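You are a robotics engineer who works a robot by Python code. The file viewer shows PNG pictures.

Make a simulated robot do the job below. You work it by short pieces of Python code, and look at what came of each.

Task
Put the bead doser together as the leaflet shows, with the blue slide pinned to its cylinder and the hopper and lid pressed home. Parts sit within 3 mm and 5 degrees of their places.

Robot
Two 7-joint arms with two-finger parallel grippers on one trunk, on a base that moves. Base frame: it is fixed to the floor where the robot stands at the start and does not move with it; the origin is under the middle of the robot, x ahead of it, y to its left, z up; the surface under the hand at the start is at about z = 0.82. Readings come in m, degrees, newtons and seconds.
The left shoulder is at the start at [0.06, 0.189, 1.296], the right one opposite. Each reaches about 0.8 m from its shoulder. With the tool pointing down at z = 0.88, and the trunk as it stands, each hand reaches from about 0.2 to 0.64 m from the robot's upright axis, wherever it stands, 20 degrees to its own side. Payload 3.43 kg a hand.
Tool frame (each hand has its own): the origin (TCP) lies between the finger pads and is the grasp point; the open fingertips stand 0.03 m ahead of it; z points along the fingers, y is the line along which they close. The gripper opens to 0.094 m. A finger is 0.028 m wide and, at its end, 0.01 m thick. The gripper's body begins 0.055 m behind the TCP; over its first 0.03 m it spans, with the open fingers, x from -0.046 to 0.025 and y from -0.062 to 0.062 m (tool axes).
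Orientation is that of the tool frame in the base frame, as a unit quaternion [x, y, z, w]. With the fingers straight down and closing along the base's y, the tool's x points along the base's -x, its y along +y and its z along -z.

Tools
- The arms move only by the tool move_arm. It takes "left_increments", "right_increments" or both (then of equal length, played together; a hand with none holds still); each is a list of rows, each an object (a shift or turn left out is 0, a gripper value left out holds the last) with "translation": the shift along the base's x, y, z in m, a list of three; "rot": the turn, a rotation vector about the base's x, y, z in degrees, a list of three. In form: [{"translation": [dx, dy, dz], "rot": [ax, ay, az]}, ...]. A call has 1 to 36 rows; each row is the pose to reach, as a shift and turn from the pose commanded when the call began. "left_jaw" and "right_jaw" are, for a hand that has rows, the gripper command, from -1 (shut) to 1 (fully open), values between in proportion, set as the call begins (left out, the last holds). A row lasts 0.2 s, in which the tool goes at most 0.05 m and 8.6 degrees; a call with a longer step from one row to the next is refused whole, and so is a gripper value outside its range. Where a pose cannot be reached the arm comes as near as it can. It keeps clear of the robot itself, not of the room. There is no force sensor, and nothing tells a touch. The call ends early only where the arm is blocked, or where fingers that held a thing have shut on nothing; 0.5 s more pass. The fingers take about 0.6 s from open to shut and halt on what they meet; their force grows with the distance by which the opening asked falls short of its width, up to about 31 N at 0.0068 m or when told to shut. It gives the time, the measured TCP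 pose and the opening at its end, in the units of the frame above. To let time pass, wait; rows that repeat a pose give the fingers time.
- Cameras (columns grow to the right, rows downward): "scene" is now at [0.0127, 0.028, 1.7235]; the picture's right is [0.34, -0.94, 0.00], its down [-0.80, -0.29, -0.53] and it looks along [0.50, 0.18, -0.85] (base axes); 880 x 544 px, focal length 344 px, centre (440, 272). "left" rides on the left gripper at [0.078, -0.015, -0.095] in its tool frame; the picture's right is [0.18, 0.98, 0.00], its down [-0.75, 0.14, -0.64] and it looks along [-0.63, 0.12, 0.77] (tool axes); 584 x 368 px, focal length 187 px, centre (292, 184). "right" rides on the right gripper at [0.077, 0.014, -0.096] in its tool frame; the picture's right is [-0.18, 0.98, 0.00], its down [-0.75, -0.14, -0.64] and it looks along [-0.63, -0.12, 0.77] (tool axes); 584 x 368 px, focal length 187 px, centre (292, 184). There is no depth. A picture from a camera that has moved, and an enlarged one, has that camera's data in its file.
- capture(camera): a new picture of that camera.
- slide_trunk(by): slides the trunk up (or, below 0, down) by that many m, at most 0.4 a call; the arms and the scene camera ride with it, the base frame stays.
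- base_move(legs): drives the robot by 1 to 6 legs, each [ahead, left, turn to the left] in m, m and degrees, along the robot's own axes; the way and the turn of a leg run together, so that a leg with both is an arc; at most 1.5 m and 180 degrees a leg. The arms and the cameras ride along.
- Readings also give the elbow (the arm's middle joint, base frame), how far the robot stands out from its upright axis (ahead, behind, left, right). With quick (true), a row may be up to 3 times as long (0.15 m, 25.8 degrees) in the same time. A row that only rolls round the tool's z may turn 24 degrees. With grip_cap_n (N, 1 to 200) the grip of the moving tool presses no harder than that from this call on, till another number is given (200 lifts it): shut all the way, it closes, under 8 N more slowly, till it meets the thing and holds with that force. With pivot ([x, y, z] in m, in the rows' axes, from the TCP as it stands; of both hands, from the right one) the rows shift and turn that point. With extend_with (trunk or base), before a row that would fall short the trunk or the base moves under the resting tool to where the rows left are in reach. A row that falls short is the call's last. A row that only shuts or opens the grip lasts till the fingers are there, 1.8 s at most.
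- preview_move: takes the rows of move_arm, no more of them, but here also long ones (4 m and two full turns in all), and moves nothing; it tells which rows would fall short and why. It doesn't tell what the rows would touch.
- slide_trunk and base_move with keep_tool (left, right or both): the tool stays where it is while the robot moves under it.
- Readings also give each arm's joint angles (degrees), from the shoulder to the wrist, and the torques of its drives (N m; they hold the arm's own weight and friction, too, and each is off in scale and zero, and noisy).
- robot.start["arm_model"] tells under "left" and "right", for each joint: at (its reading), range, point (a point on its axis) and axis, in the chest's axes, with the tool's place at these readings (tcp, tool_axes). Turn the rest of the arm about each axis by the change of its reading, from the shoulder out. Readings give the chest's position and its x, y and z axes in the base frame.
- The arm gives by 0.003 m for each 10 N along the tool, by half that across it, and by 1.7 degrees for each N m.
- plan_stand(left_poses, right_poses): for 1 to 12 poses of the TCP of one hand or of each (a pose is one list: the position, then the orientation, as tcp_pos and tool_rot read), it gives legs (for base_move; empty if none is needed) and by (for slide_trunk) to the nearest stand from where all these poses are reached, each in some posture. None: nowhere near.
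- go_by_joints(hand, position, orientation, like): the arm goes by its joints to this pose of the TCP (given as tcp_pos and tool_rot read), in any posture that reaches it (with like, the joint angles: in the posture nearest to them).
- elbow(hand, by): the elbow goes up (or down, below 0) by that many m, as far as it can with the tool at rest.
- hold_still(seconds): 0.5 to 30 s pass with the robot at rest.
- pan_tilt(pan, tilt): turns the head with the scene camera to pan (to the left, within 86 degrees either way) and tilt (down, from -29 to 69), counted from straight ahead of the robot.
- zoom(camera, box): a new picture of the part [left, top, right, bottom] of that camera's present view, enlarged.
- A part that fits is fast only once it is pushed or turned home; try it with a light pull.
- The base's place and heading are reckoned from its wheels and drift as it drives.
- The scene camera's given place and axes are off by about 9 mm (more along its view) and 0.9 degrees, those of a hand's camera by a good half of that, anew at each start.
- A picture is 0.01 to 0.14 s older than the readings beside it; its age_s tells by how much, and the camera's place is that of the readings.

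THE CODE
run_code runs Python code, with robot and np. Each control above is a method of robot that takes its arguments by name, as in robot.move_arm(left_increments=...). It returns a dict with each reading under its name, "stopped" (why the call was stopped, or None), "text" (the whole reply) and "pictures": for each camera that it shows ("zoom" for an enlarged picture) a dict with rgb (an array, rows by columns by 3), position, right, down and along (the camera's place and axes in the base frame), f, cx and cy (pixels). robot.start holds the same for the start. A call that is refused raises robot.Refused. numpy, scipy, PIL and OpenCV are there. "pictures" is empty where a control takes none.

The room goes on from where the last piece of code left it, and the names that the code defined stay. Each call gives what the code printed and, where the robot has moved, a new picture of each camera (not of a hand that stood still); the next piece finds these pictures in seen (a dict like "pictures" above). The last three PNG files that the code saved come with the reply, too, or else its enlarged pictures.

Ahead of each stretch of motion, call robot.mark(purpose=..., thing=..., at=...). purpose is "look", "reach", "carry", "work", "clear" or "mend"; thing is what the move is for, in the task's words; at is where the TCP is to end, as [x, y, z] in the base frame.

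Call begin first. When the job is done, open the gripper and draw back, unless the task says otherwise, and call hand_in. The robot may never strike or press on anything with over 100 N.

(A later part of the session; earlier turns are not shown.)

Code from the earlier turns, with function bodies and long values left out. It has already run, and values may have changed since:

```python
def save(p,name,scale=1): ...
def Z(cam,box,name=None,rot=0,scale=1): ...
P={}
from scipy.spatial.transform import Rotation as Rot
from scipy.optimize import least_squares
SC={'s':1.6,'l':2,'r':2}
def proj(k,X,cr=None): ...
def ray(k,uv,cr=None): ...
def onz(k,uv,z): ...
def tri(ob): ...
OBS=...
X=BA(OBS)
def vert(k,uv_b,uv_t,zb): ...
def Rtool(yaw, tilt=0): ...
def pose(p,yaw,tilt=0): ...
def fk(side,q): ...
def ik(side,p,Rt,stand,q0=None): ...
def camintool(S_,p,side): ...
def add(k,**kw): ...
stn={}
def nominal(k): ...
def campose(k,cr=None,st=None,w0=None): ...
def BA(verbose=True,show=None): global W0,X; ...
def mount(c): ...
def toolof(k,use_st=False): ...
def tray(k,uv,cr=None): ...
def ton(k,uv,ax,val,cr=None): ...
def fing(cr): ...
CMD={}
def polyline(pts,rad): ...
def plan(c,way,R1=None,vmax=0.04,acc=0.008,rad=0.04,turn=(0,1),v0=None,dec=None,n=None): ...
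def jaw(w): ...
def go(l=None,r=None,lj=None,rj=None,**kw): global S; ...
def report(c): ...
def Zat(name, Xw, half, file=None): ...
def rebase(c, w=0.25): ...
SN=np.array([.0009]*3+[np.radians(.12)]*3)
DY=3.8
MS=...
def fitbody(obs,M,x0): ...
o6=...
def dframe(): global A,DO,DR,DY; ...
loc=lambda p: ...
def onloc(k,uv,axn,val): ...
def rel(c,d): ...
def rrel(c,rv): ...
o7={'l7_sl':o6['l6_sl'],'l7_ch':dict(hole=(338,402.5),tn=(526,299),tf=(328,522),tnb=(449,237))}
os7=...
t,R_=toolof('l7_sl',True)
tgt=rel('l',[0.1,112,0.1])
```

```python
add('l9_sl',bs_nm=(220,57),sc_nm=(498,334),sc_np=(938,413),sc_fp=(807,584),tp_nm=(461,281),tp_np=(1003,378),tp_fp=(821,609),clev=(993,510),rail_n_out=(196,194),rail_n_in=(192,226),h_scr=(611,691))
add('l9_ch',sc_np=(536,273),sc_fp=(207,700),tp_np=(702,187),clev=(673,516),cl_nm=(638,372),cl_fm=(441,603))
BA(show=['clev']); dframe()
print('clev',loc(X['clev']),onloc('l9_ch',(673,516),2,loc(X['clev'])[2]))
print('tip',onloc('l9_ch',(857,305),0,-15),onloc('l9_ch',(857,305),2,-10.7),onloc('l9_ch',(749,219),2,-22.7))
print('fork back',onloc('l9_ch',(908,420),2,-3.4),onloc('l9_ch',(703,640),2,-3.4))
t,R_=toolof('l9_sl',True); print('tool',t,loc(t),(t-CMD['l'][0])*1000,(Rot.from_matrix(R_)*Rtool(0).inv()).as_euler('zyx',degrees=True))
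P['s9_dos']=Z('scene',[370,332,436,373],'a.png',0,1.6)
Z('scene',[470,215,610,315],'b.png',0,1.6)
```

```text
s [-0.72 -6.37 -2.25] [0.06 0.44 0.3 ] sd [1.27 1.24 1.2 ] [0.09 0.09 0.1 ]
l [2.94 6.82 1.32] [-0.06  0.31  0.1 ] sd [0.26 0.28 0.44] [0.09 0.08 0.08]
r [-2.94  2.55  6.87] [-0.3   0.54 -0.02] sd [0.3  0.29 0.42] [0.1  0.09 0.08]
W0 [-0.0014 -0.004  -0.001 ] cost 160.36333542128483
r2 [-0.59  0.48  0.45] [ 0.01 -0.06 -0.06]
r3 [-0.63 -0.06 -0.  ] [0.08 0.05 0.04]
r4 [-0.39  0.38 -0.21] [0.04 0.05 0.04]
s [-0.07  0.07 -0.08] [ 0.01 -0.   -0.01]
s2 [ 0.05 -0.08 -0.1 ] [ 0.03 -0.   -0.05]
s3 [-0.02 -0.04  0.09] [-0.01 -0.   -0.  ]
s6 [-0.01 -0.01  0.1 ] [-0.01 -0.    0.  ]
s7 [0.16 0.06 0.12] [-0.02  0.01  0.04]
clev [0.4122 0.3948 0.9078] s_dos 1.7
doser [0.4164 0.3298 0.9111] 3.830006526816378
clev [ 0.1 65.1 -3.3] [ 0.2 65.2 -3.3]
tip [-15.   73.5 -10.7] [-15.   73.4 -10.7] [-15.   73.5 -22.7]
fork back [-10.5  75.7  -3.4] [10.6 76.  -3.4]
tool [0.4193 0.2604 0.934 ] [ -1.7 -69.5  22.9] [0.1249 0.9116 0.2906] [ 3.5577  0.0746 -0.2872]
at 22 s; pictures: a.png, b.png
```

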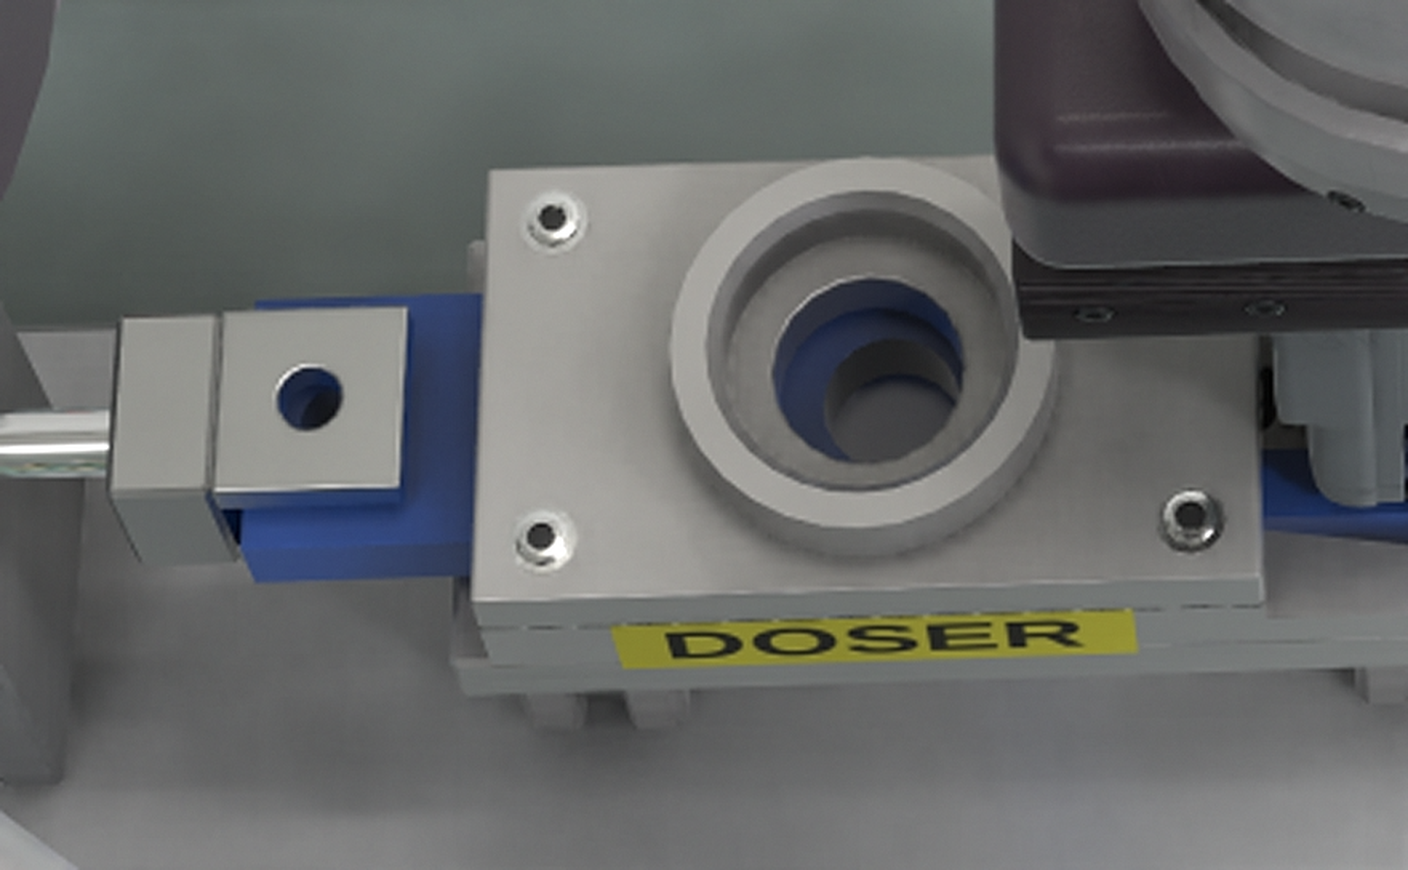

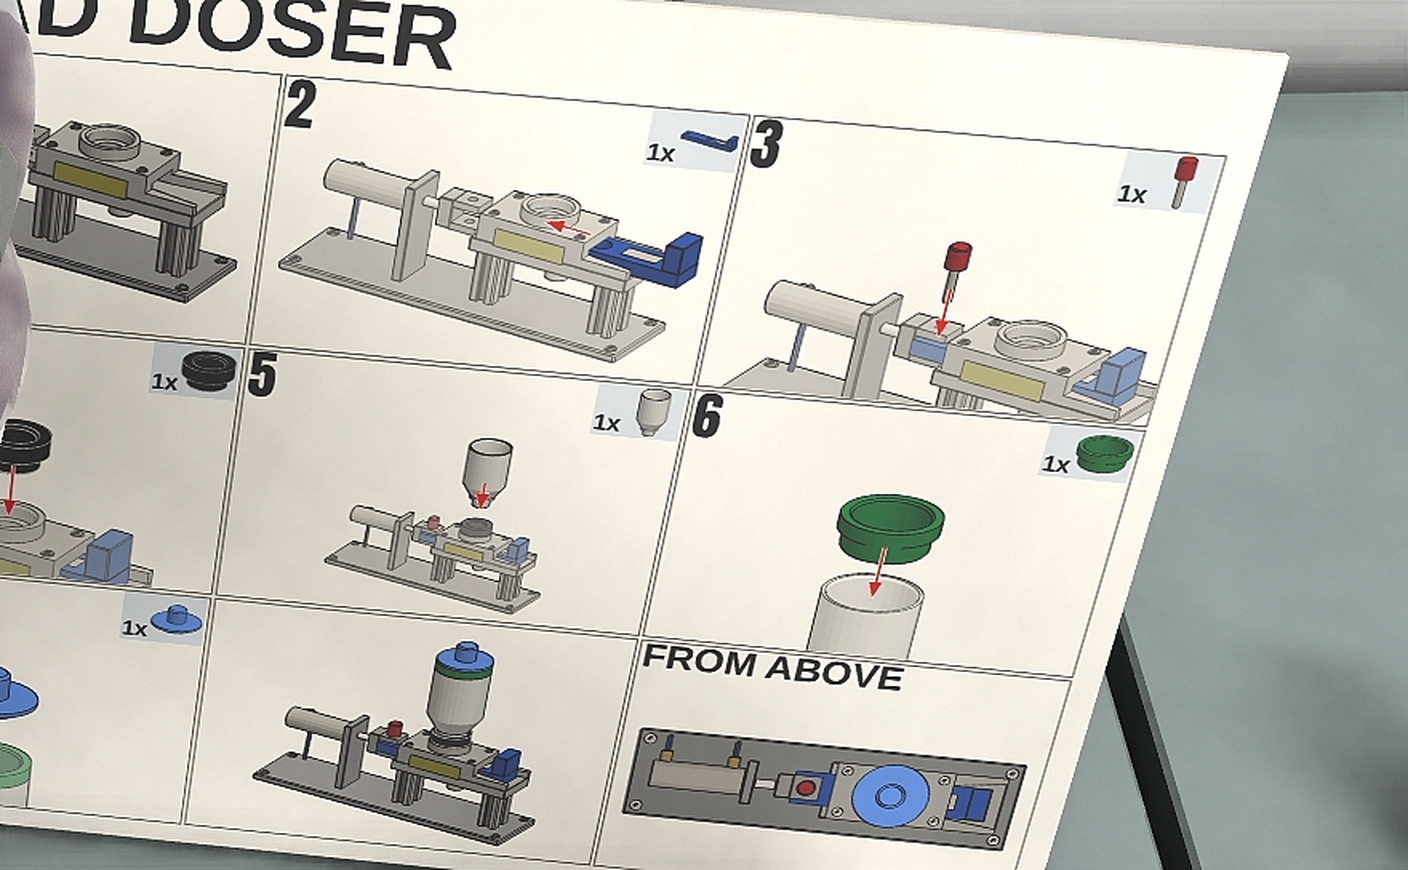

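```python
tgt=rel('l',[0,2.0,0])
robot.mark(purpose='work',thing='blue slide',at=tgt.tolist())
go(l=plan('l',[tgt],acc=0.002))
P['l10_sl']=Z('left',[230,70,480,227],'a.png',0,2)
P['l10_ch']=Z('left',[385,135,485,198],'b.png',0,2)
P['s10_dos']=Z('scene',[370,332,436,373],'c.png',0,1.6)
```

```text
station 10 rows 2 t 22.6 stopped None trunk [-0.868, 0.122]
  l cmd [0.4191 0.2615 0.9337] cam-cmd mm [1.2 2.3 0.4] read-cmd [ 2.  -0.2 -0.1] gap 0.0141
    yaw,ry,rx cmd [ 3.55  0.54 -0.11] cam [ 3.62  0.29 -0.24] read [ 3.78  0.23 -0.12]
    q [-14.8, 13.6, 78.7, 85.9, 11.4, 1.9, 24.8] tau [0.24, -8.89, -6.17, 0.41, -0.08, 0.27, 0.17]
at 23 s; pictures: scene, a.png, b.png, c.png
```

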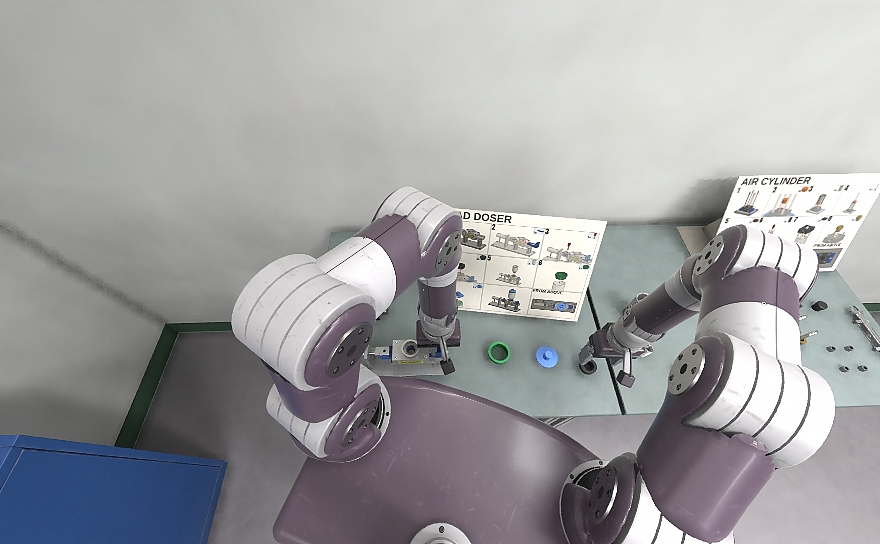

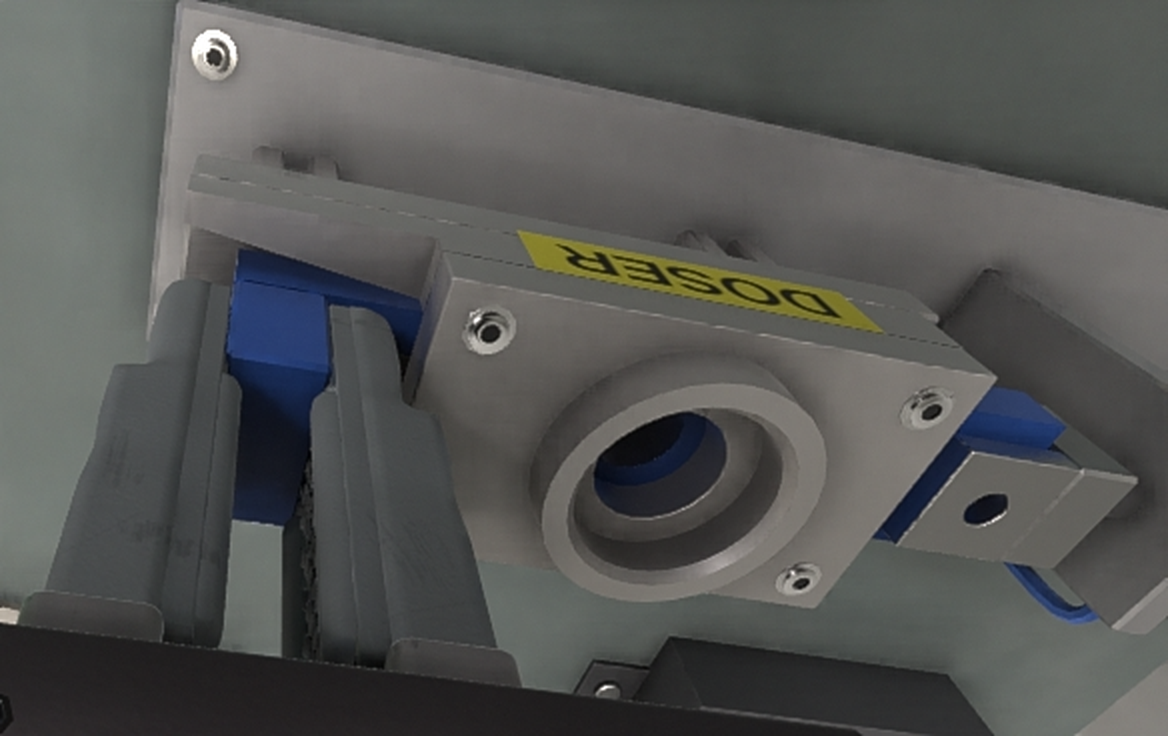

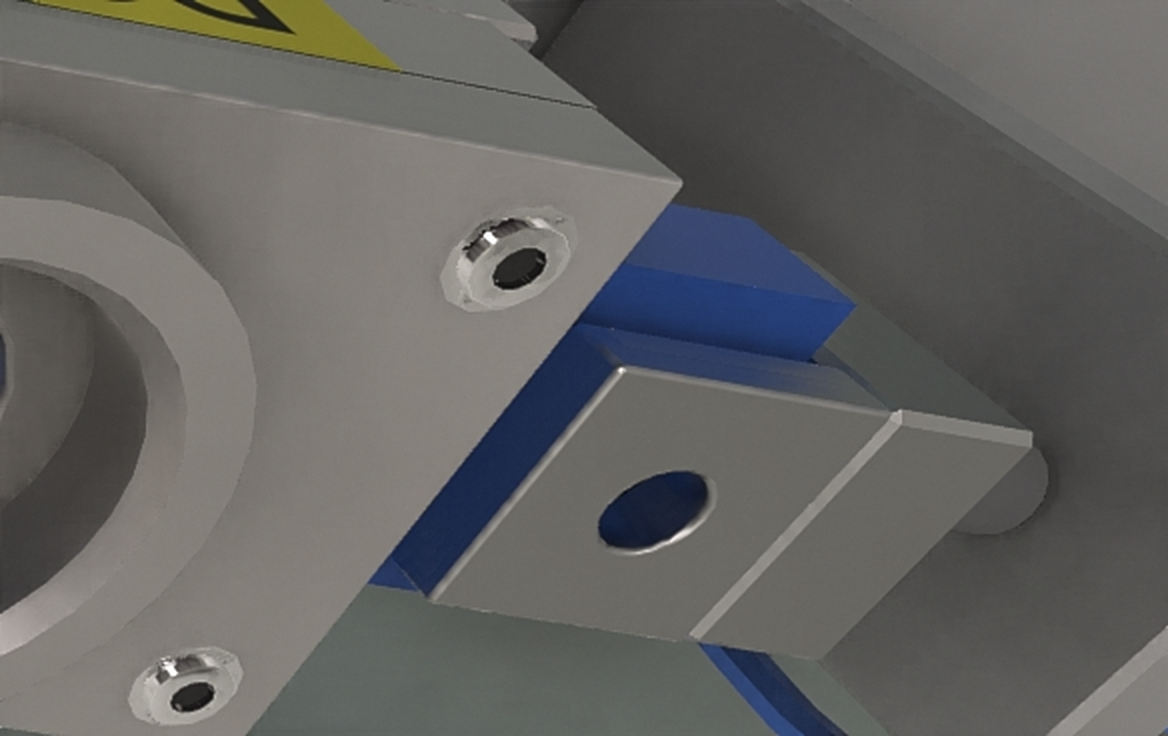

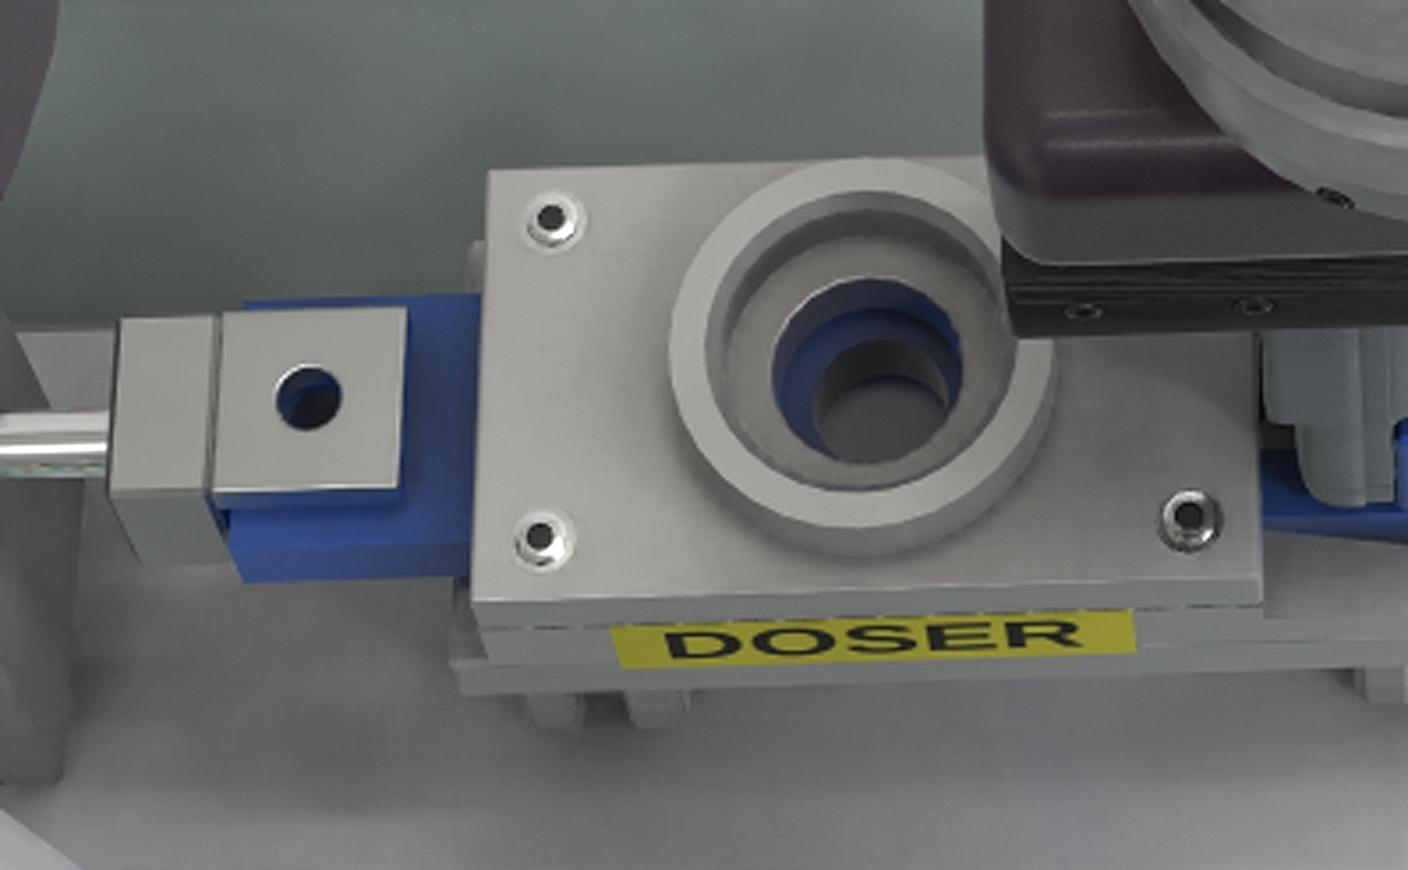

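```python
add('l10_sl',bs_nm=(214,57),sc_nm=(490,333),sc_np=(931,411),sc_fp=(801,583),tp_nm=(453,279),tp_np=(996,376),tp_fp=(816,607),clev=(986,509))
add('l10_ch',sc_np=(519,268),sc_fp=(193,697),tp_np=(684,182),clev=(657,512))
def locate(st):
    # fit the pose of one station alone against the known points
    ob=[(k,n,uv) for n in OBS if n in X for k,uv in OBS[n].items() if k.split('_')[0]==st]
    def f(x):
        stn[st]=x; return np.concatenate([x/SN]+[(proj(k,X[n])-uv)/1.2 for k,n,uv in ob])
    s=least_squares(f,np.zeros(6),x_scale=0.01); stn[st]=s.x; print(st,np.round(s.x[:3]*1000,2),np.round(np.degrees(s.x[3:]),2),'rms',round(np.sqrt(np.mean(s.fun[6:]**2))*1.2,2))
locate('l10'); print('tip',onloc('l10_ch',(857,304),2,-10.7))
import cv2
from scipy.ndimage import map_coordinates,gaussian_filter
def circ(C,r,n=72,R=None,a=None):
    a=np.linspace(0,2*np.pi,n,endpoint=False) if a is None else a; q=np.c_[r*np.cos(a),r*np.sin(a),0*a]
    return np.array(C)+(q if R is None else R.apply(q))
def edges(k,C,r,w,R=None,arc=(0,360),n=72,thr=2.0):
    a=np.radians(np.linspace(arc[0],arc[1],n,endpoint=False)); sc=SC[k[0]]
    uv=proj(k,circ(C,r,R=R,a=a)); tg=proj(k,circ(C,r,R=R,a=a+.01))-uv; nr=np.c_[tg[:,1],-tg[:,0]]; nr/=np.linalg.norm(nr,axis=1)[:,None]
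    im=gaussian_filter(P[k]['rgb'].astype(float),(0.7,0.7,0)); ts=np.arange(-w,w+.01,0.25); out=[]
    for p,m in zip(uv,nr):
        q=(p+ts[:,None]*m)/sc-0.5
        if q.min()<1 or q[:,0].max()>im.shape[1]-2 or q[:,1].max()>im.shape[0]-2: continue
        pr=np.array([map_coordinates(im[...,c],[q[:,1],q[:,0]],order=3,prefilter=False) for c in range(3)]); g=np.linalg.norm(np.gradient(pr,0.25,axis=1),axis=0); i=np.argmax(g)
        if 0<i<len(ts)-1 and g[i]>thr: out.append(p+ts[i]*m)
    return np.array(out)
def cres(k,pts,C,r,R=None):
    uv=proj(k,circ(C,r,360,R)); d=pts[:,None]-uv[None]; i=np.argmin((d**2).sum(2),1); tg=uv[(i+1)%360]-uv[i-1]; tg/=np.linalg.norm(tg,axis=1)[:,None]; e=pts-uv[i]
    return e[:,0]*tg[:,1]-e[:,1]*tg[:,0]
def fitcirc(keys,C,r,ws=(10,5,3),fixz=False,fixr=False,arcs={},R=None,quiet=False):
    x=np.r_[C,r]; x0=x.copy()
    for w in ws:
        E={k:edges(k,x[:3],x[3],w,R,arcs.get(k,(0,360))) for k in keys}; E={k:e for k,e in E.items() if len(e)>3}
        s=least_squares(lambda x:np.concatenate([cres(k,e,x[:3],x[3],R) for k,e in E.items()]+[np.repeat([(x[2]-x0[2])*1e6*fixz,(x[3]-x0[3])*1e6*fixr],1)]),x,loss='cauchy' if not(fixz or fixr) else 'soft_l1',f_scale=1.0,x_scale=.001); x=s.x
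    if not quiet: print('circle',x[:3],'r',round(x[3]*1000,2),{k:(len(e),round(float(np.median(abs(cres(k,e,x[:3],x[3],R)))),1)) for k,e in E.items()})
    return x[:3],x[3]
def overlay(k,cs,file=None,pts=(),crop=None):
    sc=SC[k[0]]; im=cv2.resize(P[k]['rgb'],None,fx=sc,fy=sc,interpolation=cv2.INTER_CUBIC)
    for c in cs:
        for p in proj(k,circ(c[0],c[1],60,c[2] if len(c)>2 else None)): cv2.circle(im,(int(p[0]*16-8),int(p[1]*16-8)),18,(255,255,0),-1,cv2.LINE_AA,4)
    for p in pts:
        p=proj(k,p); cv2.circle(im,(int(p[0]*16-8),int(p[1]*16-8)),40,(255,0,255),-1,cv2.LINE_AA,4)
    if file: save(im,file)
    return im
hp=tri({'l2_hold':(636,458),'s2_hold':(373,571),'s_hold':(292,428),'l_hold':(718,517),'r_hold':(874,303)})
HC,HR=fitcirc(['l2_hold','s2_hold','s_hold','l_hold','r_hold'],hp,0.0285)
PC,PR=fitcirc(['l2_hold','s2_hold','s_hold','l_hold','r_hold','r2_dos'],X['pin'],0.0065,ws=(4,3))
overlay('l8_sl',[(HC,HR),(PC,PR)]); overlay('l2_hold',[(HC,HR),(PC,PR)],'a.png'); overlay('l8_all',[(HC,HR),(PC,PR)],'b.png')
print(np.linalg.norm((HC-PC)[:2])-HR)
```

```text
l10 [-0.69 -2.03 -0.22] [-0.01  0.02 -0.03] rms 0.77
tip [-15.   74.8 -10.7]
circle [0.5549 0.5114 0.9356] r 28.97 {'l2_hold': (72, 0.3), 's2_hold': (72, 0.5), 's_hold': (72, 0.5), 'l_hold': (72, 1.0), 'r_hold': (61, 0.5)}
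circle [0.5588 0.4535 0.8656] r 7.05 {'l2_hold': (59, 0.1), 's2_hold': (72, 1.1), 's_hold': (72, 0.7), 'l_hold': (72, 0.4), 'r_hold': (72, 0.2), 'r2_dos': (72, 0.4)}
0.029049630377670676
at 23 s; pictures: a.png, b.png
```

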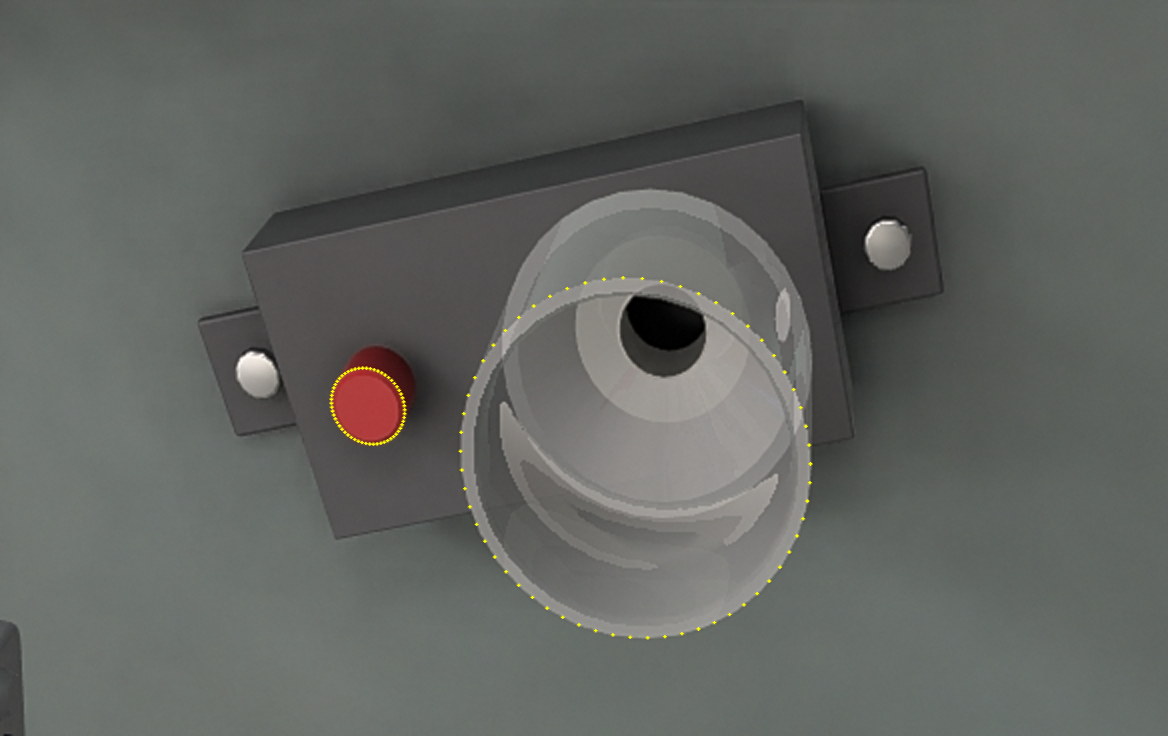

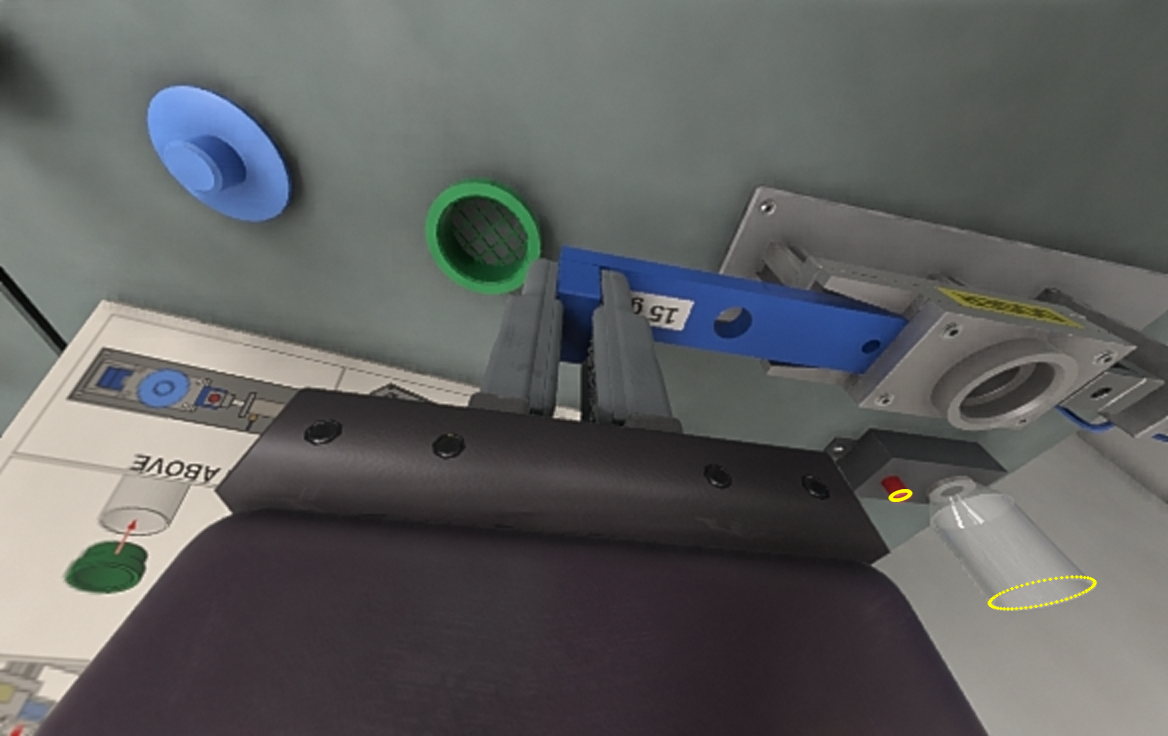

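```python
p0=CMD['l'][0]; tgt=np.array([PC[0],PC[1],0.925])
rows=[dict(translation=[0,0,0])]+plan('l',[p0+[0,0,0.062],[PC[0],PC[1]-0.003,0.985],tgt],Rtool(DY+90),turn=(0.13,0.85),rad=0.035,acc=0.006,dec=0.005)
pv=robot.preview_move(left_increments=rows)['text']; print(len(rows),pv)
if 'every row is in reach' in pv:
    robot.mark(purpose='reach',thing='pin',at=tgt.tolist())
    go(l=rows,lj=jaw(0.021))
    Zat('l11_pin',PC,90,'a.png')
    P['s11_dos']=Z('scene',[370,332,436,373],'b.png',0,1.6)
    for n in ['pin','h_scr','h_nm','h_fm','h_nm_b']: print(n,proj('l11_pin',X[n]).round())
```

```text
Traceback (most recent call last):
  File "code36", line 4, in <module>
    pv=robot.preview_move(left_increments=rows)['text']; print(len(rows),pv)
       ~~~~~~~~~~~~~~~~~~^^^^^^^^^^^^^^^^^^^^^^
Refused: the rows must be a list of 1 to 36 entries
at 23 s; pictures: none, as the robot has not moved
```

```python
def plan(c,way,R1=None,vmax=0.04,acc=0.008,rad=0.04,turn=(0,1),dec=None,n=None):
    p0,R0=CMD[c]; R1=R0 if R1 is None else R1
    L=polyline([p0]+list(way),rad); s=np.r_[0,np.cumsum(np.linalg.norm(np.diff(L,axis=0),axis=1))]; T=s[-1]
    g=np.linspace(0,T,2001); gm=(g[1:]+g[:-1])/2
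    v=np.minimum(vmax,np.minimum(np.sqrt(2*acc*gm),np.sqrt(2*(dec or acc)*(T-gm)))); tt=np.r_[0,np.cumsum(np.diff(g)/v)]
    rv=(R1*R0.inv()).as_rotvec(degrees=True); N=n or max(1,int(np.ceil(tt[-1])))
    t0,t1=np.interp(np.array(turn)*T,g,tt); uu=np.linspace(0,1,201); pr=np.cumsum(np.minimum(1,np.minimum(uu,1-uu)/0.2)); pr/=pr[-1]
    while True:
        ti=np.linspace(0,tt[-1],N+1)[1:]; si=np.interp(ti,tt,g); u=np.interp((ti-t0)/(t1-t0),uu,pr)
        if np.max(np.diff(np.r_[0,u]))*np.linalg.norm(rv)<8.4: break
        N+=1
    return [dict(translation=[float(np.interp(x,s,L[:,j])-p0[j]) for j in range(3)],rot=(rv*w).tolist()) for x,w in zip(si,u)]
rows=[dict(translation=[0,0,0])]+plan('l',[p0+[0,0,0.062],[PC[0],PC[1]-0.012,0.985],tgt],Rtool(DY+90),turn=(0.09,0.95),rad=0.035,acc=0.008,dec=0.007,vmax=0.03)
pv=robot.preview_move(left_increments=rows)['text']; print(len(rows),pv)
print(np.round([np.r_[p0+r['translation'],r.get('rot',[0,0,0])[2]] for r in rows],3))
```

```text
21 every row is in reach
[[ 0.419  0.261  0.934  0.   ]
 [ 0.419  0.261  0.936  0.   ]
 [ 0.419  0.261  0.943  0.   ]
 [ 0.419  0.261  0.955  0.   ]
 [ 0.419  0.262  0.97   0.313]
 [ 0.425  0.269  0.988  3.225]
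 [ 0.438  0.285  0.994  9.195]
 [ 0.451  0.303  0.993 17.393]
 [ 0.465  0.321  0.992 25.698]
 [ 0.479  0.338  0.991 34.002]
 [ 0.492  0.356  0.99  42.307]
 [ 0.506  0.373  0.989 50.612]
 [ 0.519  0.391  0.988 58.917]
 [ 0.533  0.408  0.987 67.222]
 [ 0.546  0.426  0.984 75.526]
 [ 0.556  0.441  0.973 83.314]
 [ 0.559  0.447  0.957 88.31 ]
 [ 0.559  0.45   0.943 90.251]
 [ 0.559  0.452  0.933 90.279]
 [ 0.559  0.453  0.927 90.279]
 [ 0.559  0.454  0.925 90.279]]
at 23 s; pictures: scene
```

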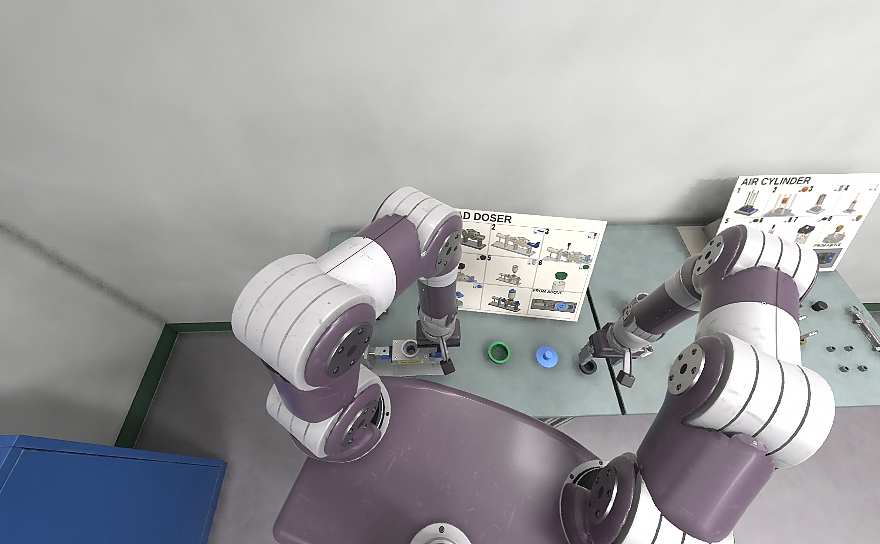

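```python
robot.mark(purpose='reach',thing='pin',at=tgt.tolist())
go(l=rows,lj=jaw(0.021))
Zat('l11_pin',PC,90,'a.png')
P['s11_dos']=Z('scene',[370,332,436,373],'b.png',0,1.6)
for n in ['pin','h_scr','h_nm','h_fm','h_nm_b']: print(n,proj('l11_pin',X[n]).round())
```

```text
station 11 rows 21 t 28.3 stopped None trunk [-0.868, 0.122]
  l cmd [0.5588 0.4535 0.925 ] cam-cmd mm [ 0.8 -1.5 -0.4] read-cmd [ 2.2 -0.5  0.9] gap 0.0214
    yaw,ry,rx cmd [93.83  0.   -0.  ] cam [93.64  0.08  0.49] read [93.65  0.17  0.32]
    q [27.6, 39.2, 50.1, 79.9, -2.1, 10.8, 85.9] tau [-0.15, -13.19, -7.07, -0.71, -0.18, 0.04, 0.21]
pin [585. 367.]
h_scr [624.  50.]
h_nm [801. 231.]
h_fm [409. 156.]
h_nm_b [778. 162.]
at 28 s; pictures: scene, left, a.png, b.png
```

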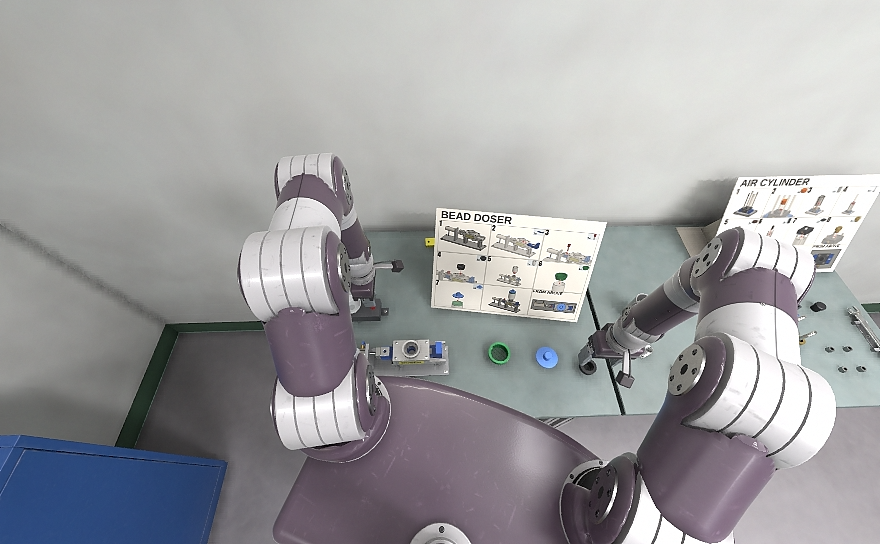

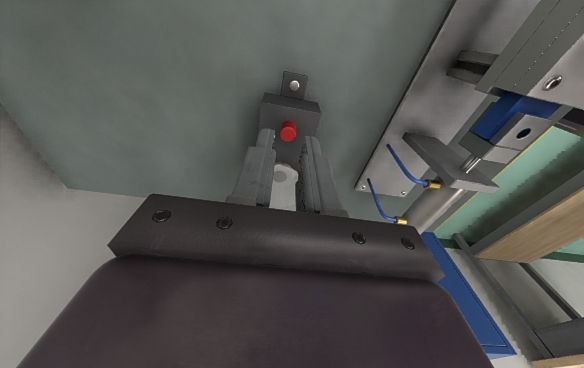

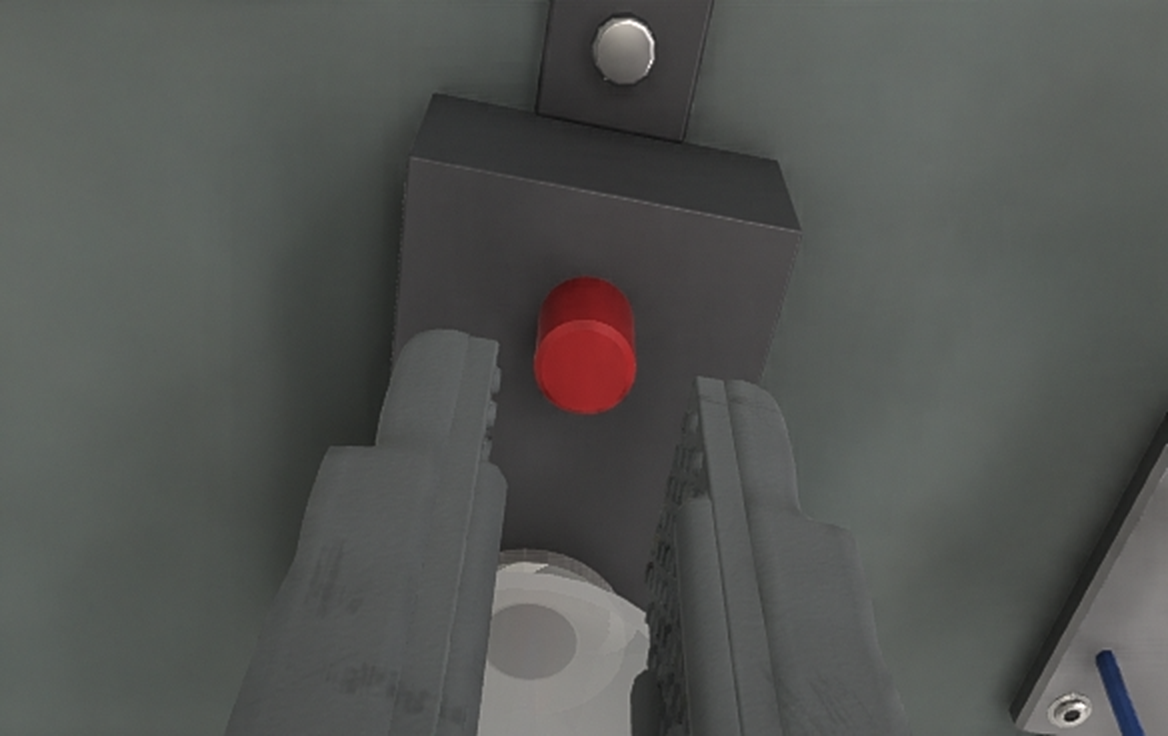

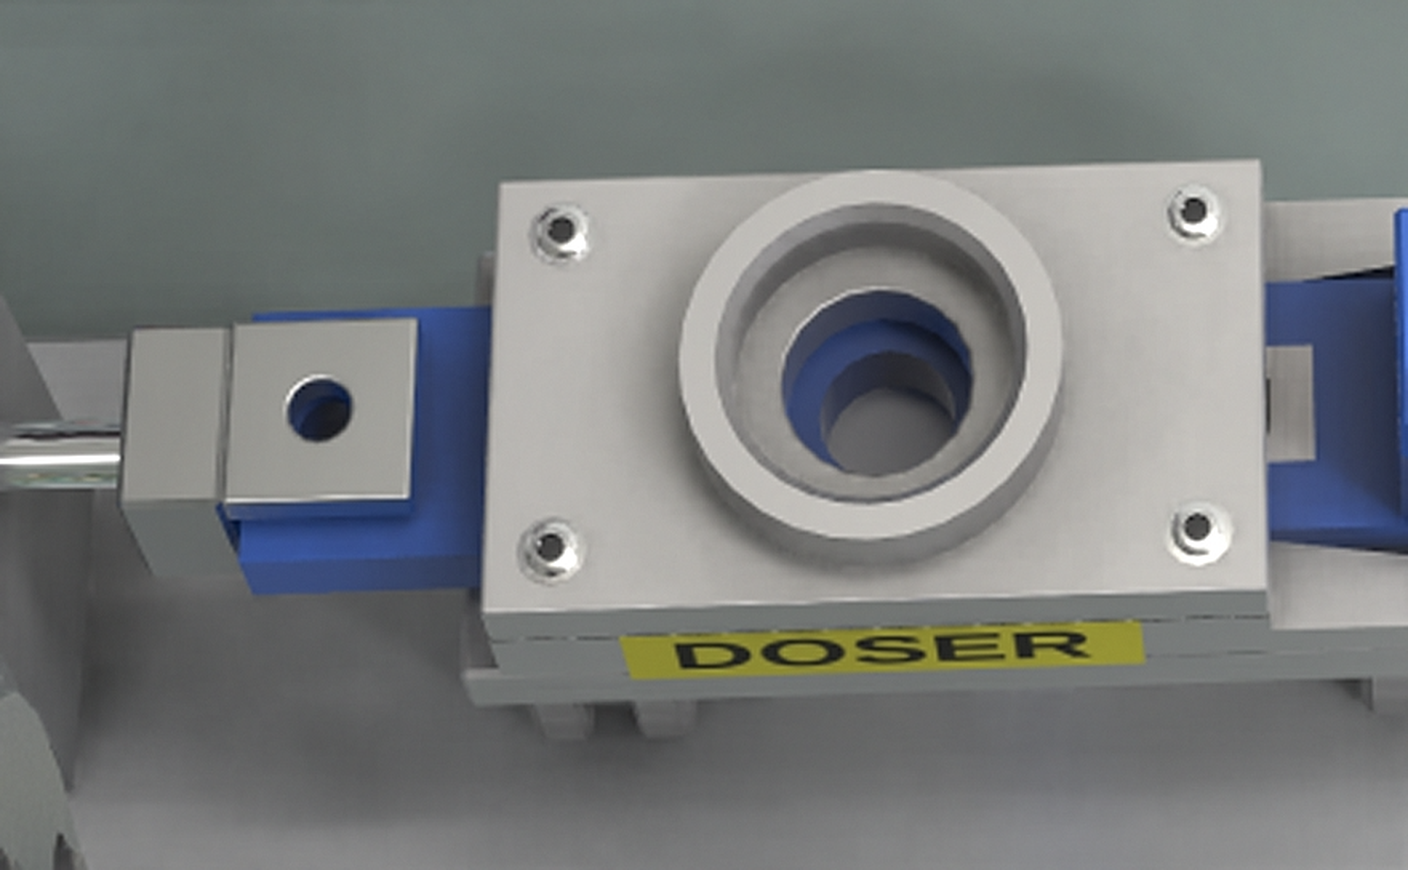

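```python
add('l11_pin',pin=(586,368),h_scr=(625,51),h_nm=(802,232),h_fm=(410,156),h_nm_b=(777,160))
locate('l11')
def truetool(k):
    t,R=toolof(k,True); R=Rot.from_matrix(R); c=k[0]
    print('tool',t,'-cmd',np.round((t-CMD[c][0])*1000,2),'ypr',np.round((R*Rtool(0).inv()).as_euler('zyx',degrees=True),2)); return t,R
t,R=truetool('l11_pin'); print('holder top',X['h_nm'][2],X['h_fm'][2])
CMD['l']=(t,R)
tgt=np.array([PC[0],PC[1],X['h_nm'][2]+0.003+0.030])
robot.mark(purpose='reach',thing='pin',at=tgt.tolist())
go(l=plan('l',[tgt],Rtool(DY+90),acc=0.006,dec=0.003),lj=jaw(0.026))
P['l12_pin']=Z('left',[200,85,380,198],'a.png',0,2)
for n in ['pin','h_scr','h_nm','h_fm','h_nm_b']: print(n,proj('l12_pin',X[n]).round())
```

```text
l11 [ 0.23 -0.22  0.12] [0.04 0.04 0.  ] rms 0.96
tool [0.5597 0.4519 0.9248] -cmd [ 0.97 -1.63 -0.23] ypr [93.64  0.12  0.53]
holder top 0.8499562678498034 0.8502103027787062
station 12 rows 7 t 30.0 stopped None trunk [-0.868, 0.122]
  l cmd [0.5588 0.4535 0.883 ] cam-cmd mm [0.6 1.9 0.5] read-cmd [1.3 2.1 1.1] gap 0.0263
    yaw,ry,rx cmd [93.83  0.   -0.  ] cam [94.11 -0.22  0.01] read [94.3  -0.25 -0.07]
    q [28.4, 47.5, 50.0, 74.2, 1.0, 8.0, 82.4] tau [-0.21, -13.59, -6.47, -0.33, -0.2, -0.06, 0.22]
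pin [574. 460.]
h_scr [624.  64.]
h_nm [843. 291.]
h_fm [355. 199.]
h_nm_b [808. 195.]
at 30 s; pictures: scene, left, a.png
```

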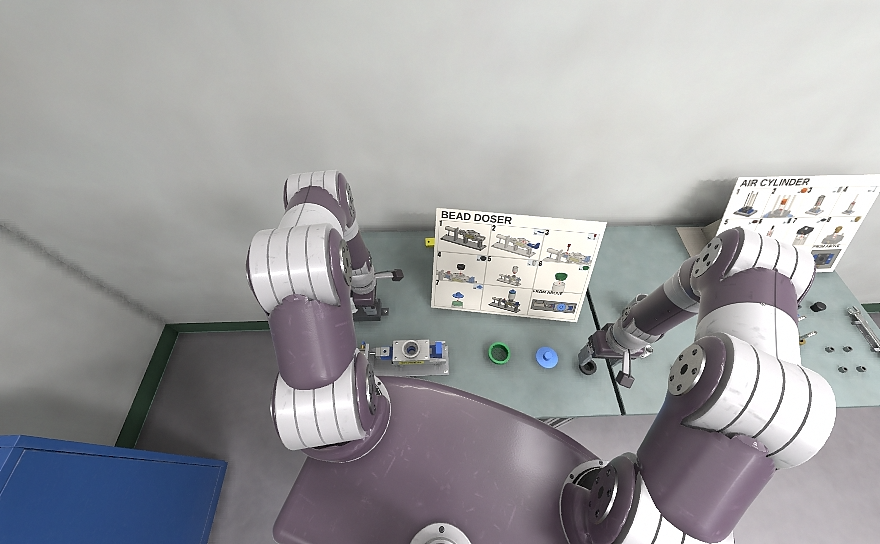

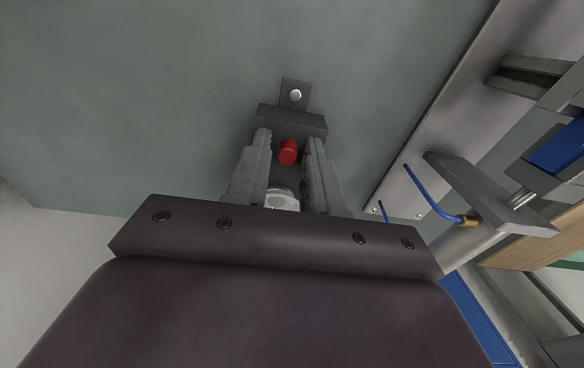

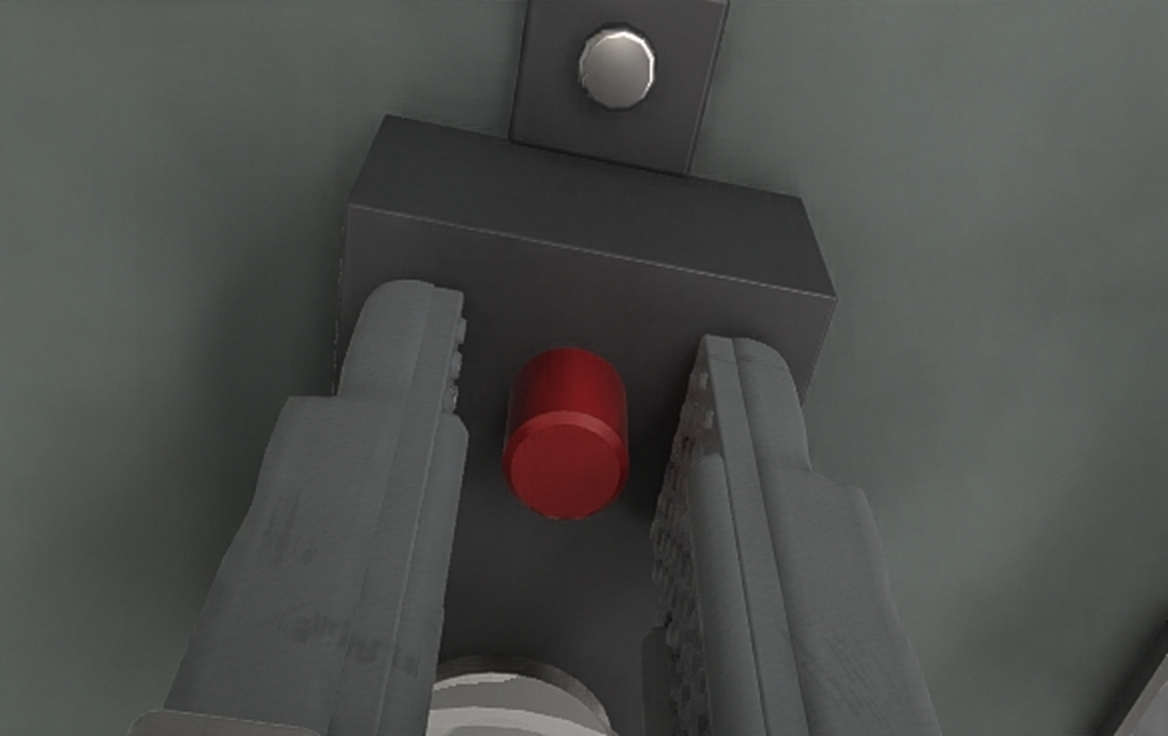

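```python
add('l12_pin',pin=(566,466),h_scr=(617,68),h_nm=(837,297),h_fm=(347,203),h_nm_b=(802,197))
locate('l12'); t,R=truetool('l12_pin'); pt=R.inv().apply(PC-t); print('pin in tool',pt*1000)
d=R.apply([0,pt[1],0]); d[2]=0
robot.mark(purpose='reach',thing='pin',at=(CMD['l'][0]+d).tolist())
go(l=[dict(translation=d.tolist() if abs(pt[1])>0.0006 else [0,0,0])]*(3 if abs(pt[1])>0.0006 else 1),lj=-1)
P['l13_pin']=Z('left',[200,85,380,198],'a.png',0,2)
```

```text
l12 [-0.65 -0.46 -0.82] [0.02 0.03 0.  ] rms 0.77
tool [0.5586 0.4549 0.8827] -cmd [-0.14  1.44 -0.3 ] ypr [94.11 -0.18  0.03]
pin in tool [ 1.4503  0.0229 17.0877]
station 13 rows 1 t 30.6 stopped None trunk [-0.868, 0.122]
  l cmd [0.5588 0.4535 0.883 ] cam-cmd mm [0.5 1.8 0.5] read-cmd [1.2 2.  1.2] gap 0.0124
    yaw,ry,rx cmd [93.83  0.   -0.  ] cam [94.1  -0.16  0.02] read [94.3  -0.17 -0.16]
    q [28.4, 47.5, 50.0, 74.2, 0.9, 8.1, 82.6] tau [0.19, -13.42, -6.65, -0.5, -0.11, 0.02, 0.17]
at 31 s; pictures: scene, left, a.png
```

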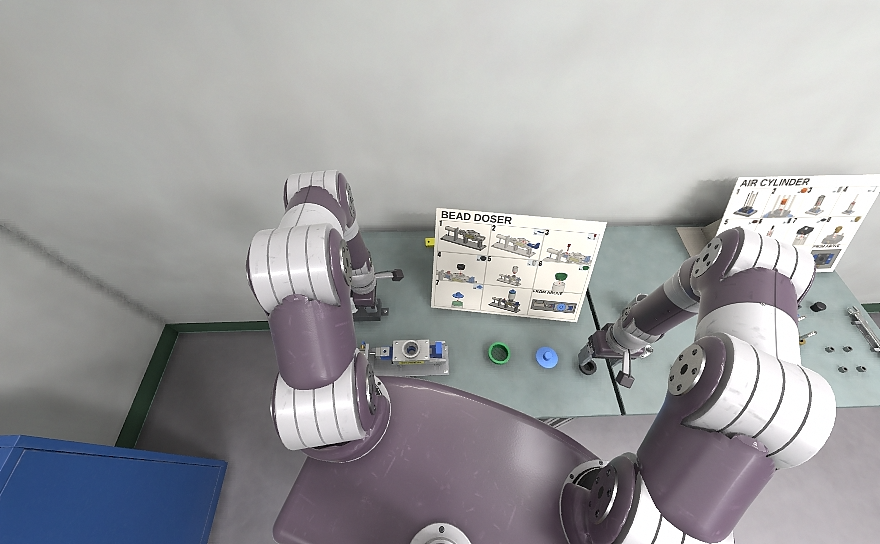

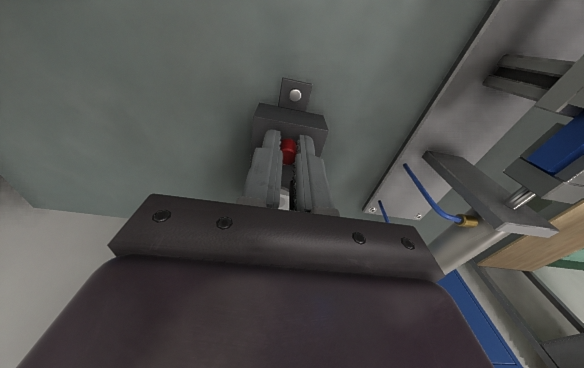

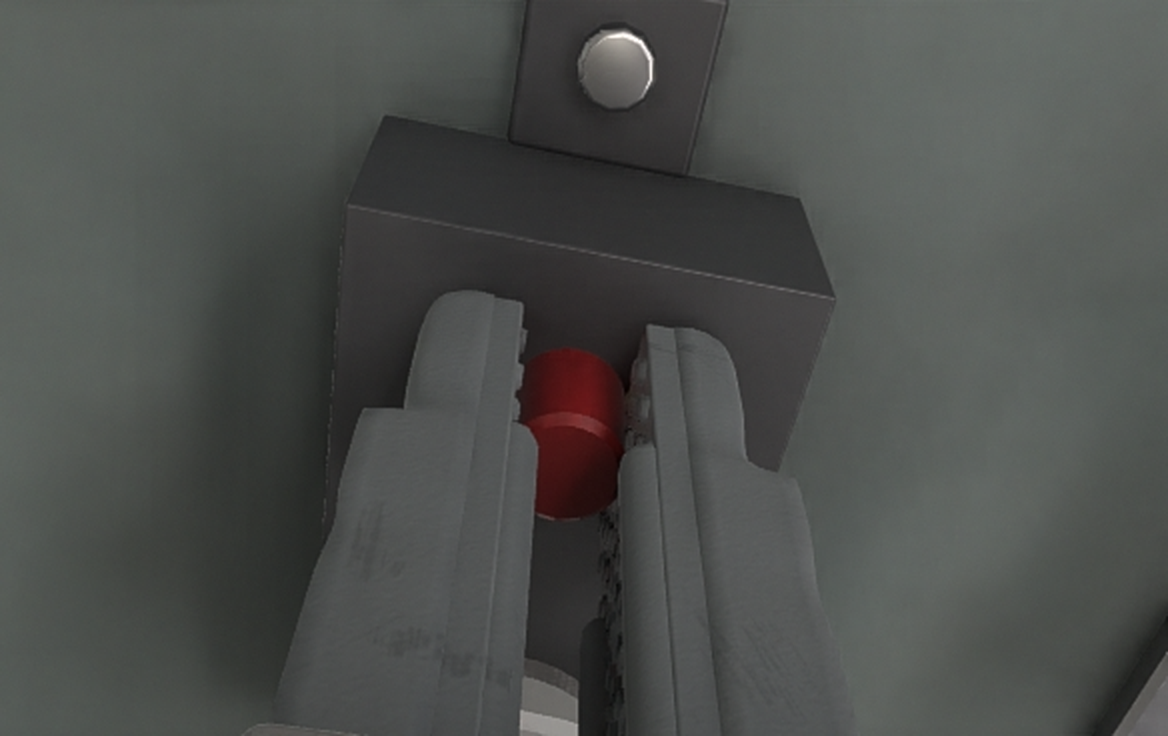

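```python
p0=CMD['l'][0]; CL=X['clev']; tgt=np.array([CL[0],CL[1]+0.0008,0.979])
robot.mark(purpose='carry',thing='pin',at=tgt.tolist())
go(l=plan('l',[[p0[0],p0[1]-0.0005,0.985],[tgt[0]+0.01,tgt[1],1.005],tgt],acc=0.006,dec=0.004,rad=[0.045,0.02]))
P['l14_pin']=Z('left',[230,85,350,161],'a.png',0,2)
P['l14_dos']=Z('left',[150,0,450,189],'b.png',0,2)
P['s14_dos']=Z('scene',[355,325,421,366],'c.png',0,1.6)
```

```text
station 14 rows 15 t 34.3 stopped None trunk [-0.865, 0.125]
  l cmd [0.4122 0.3956 0.979 ] cam-cmd mm [-0.1  0.2 -0.4] read-cmd [-0.6  2.1 -0.1] gap 0.0124
    yaw,ry,rx cmd [93.83  0.   -0.  ] cam [94.18 -0.02 -0.34] read [94.21 -0.17 -0.32]
    q [19.9, 4.0, 72.0, 107.7, -5.9, -3.9, 97.9] tau [-0.32, -7.89, -6.04, 0.71, -0.06, 0.1, 0.14]
at 34 s; pictures: scene, left, a.png, b.png, c.png
```

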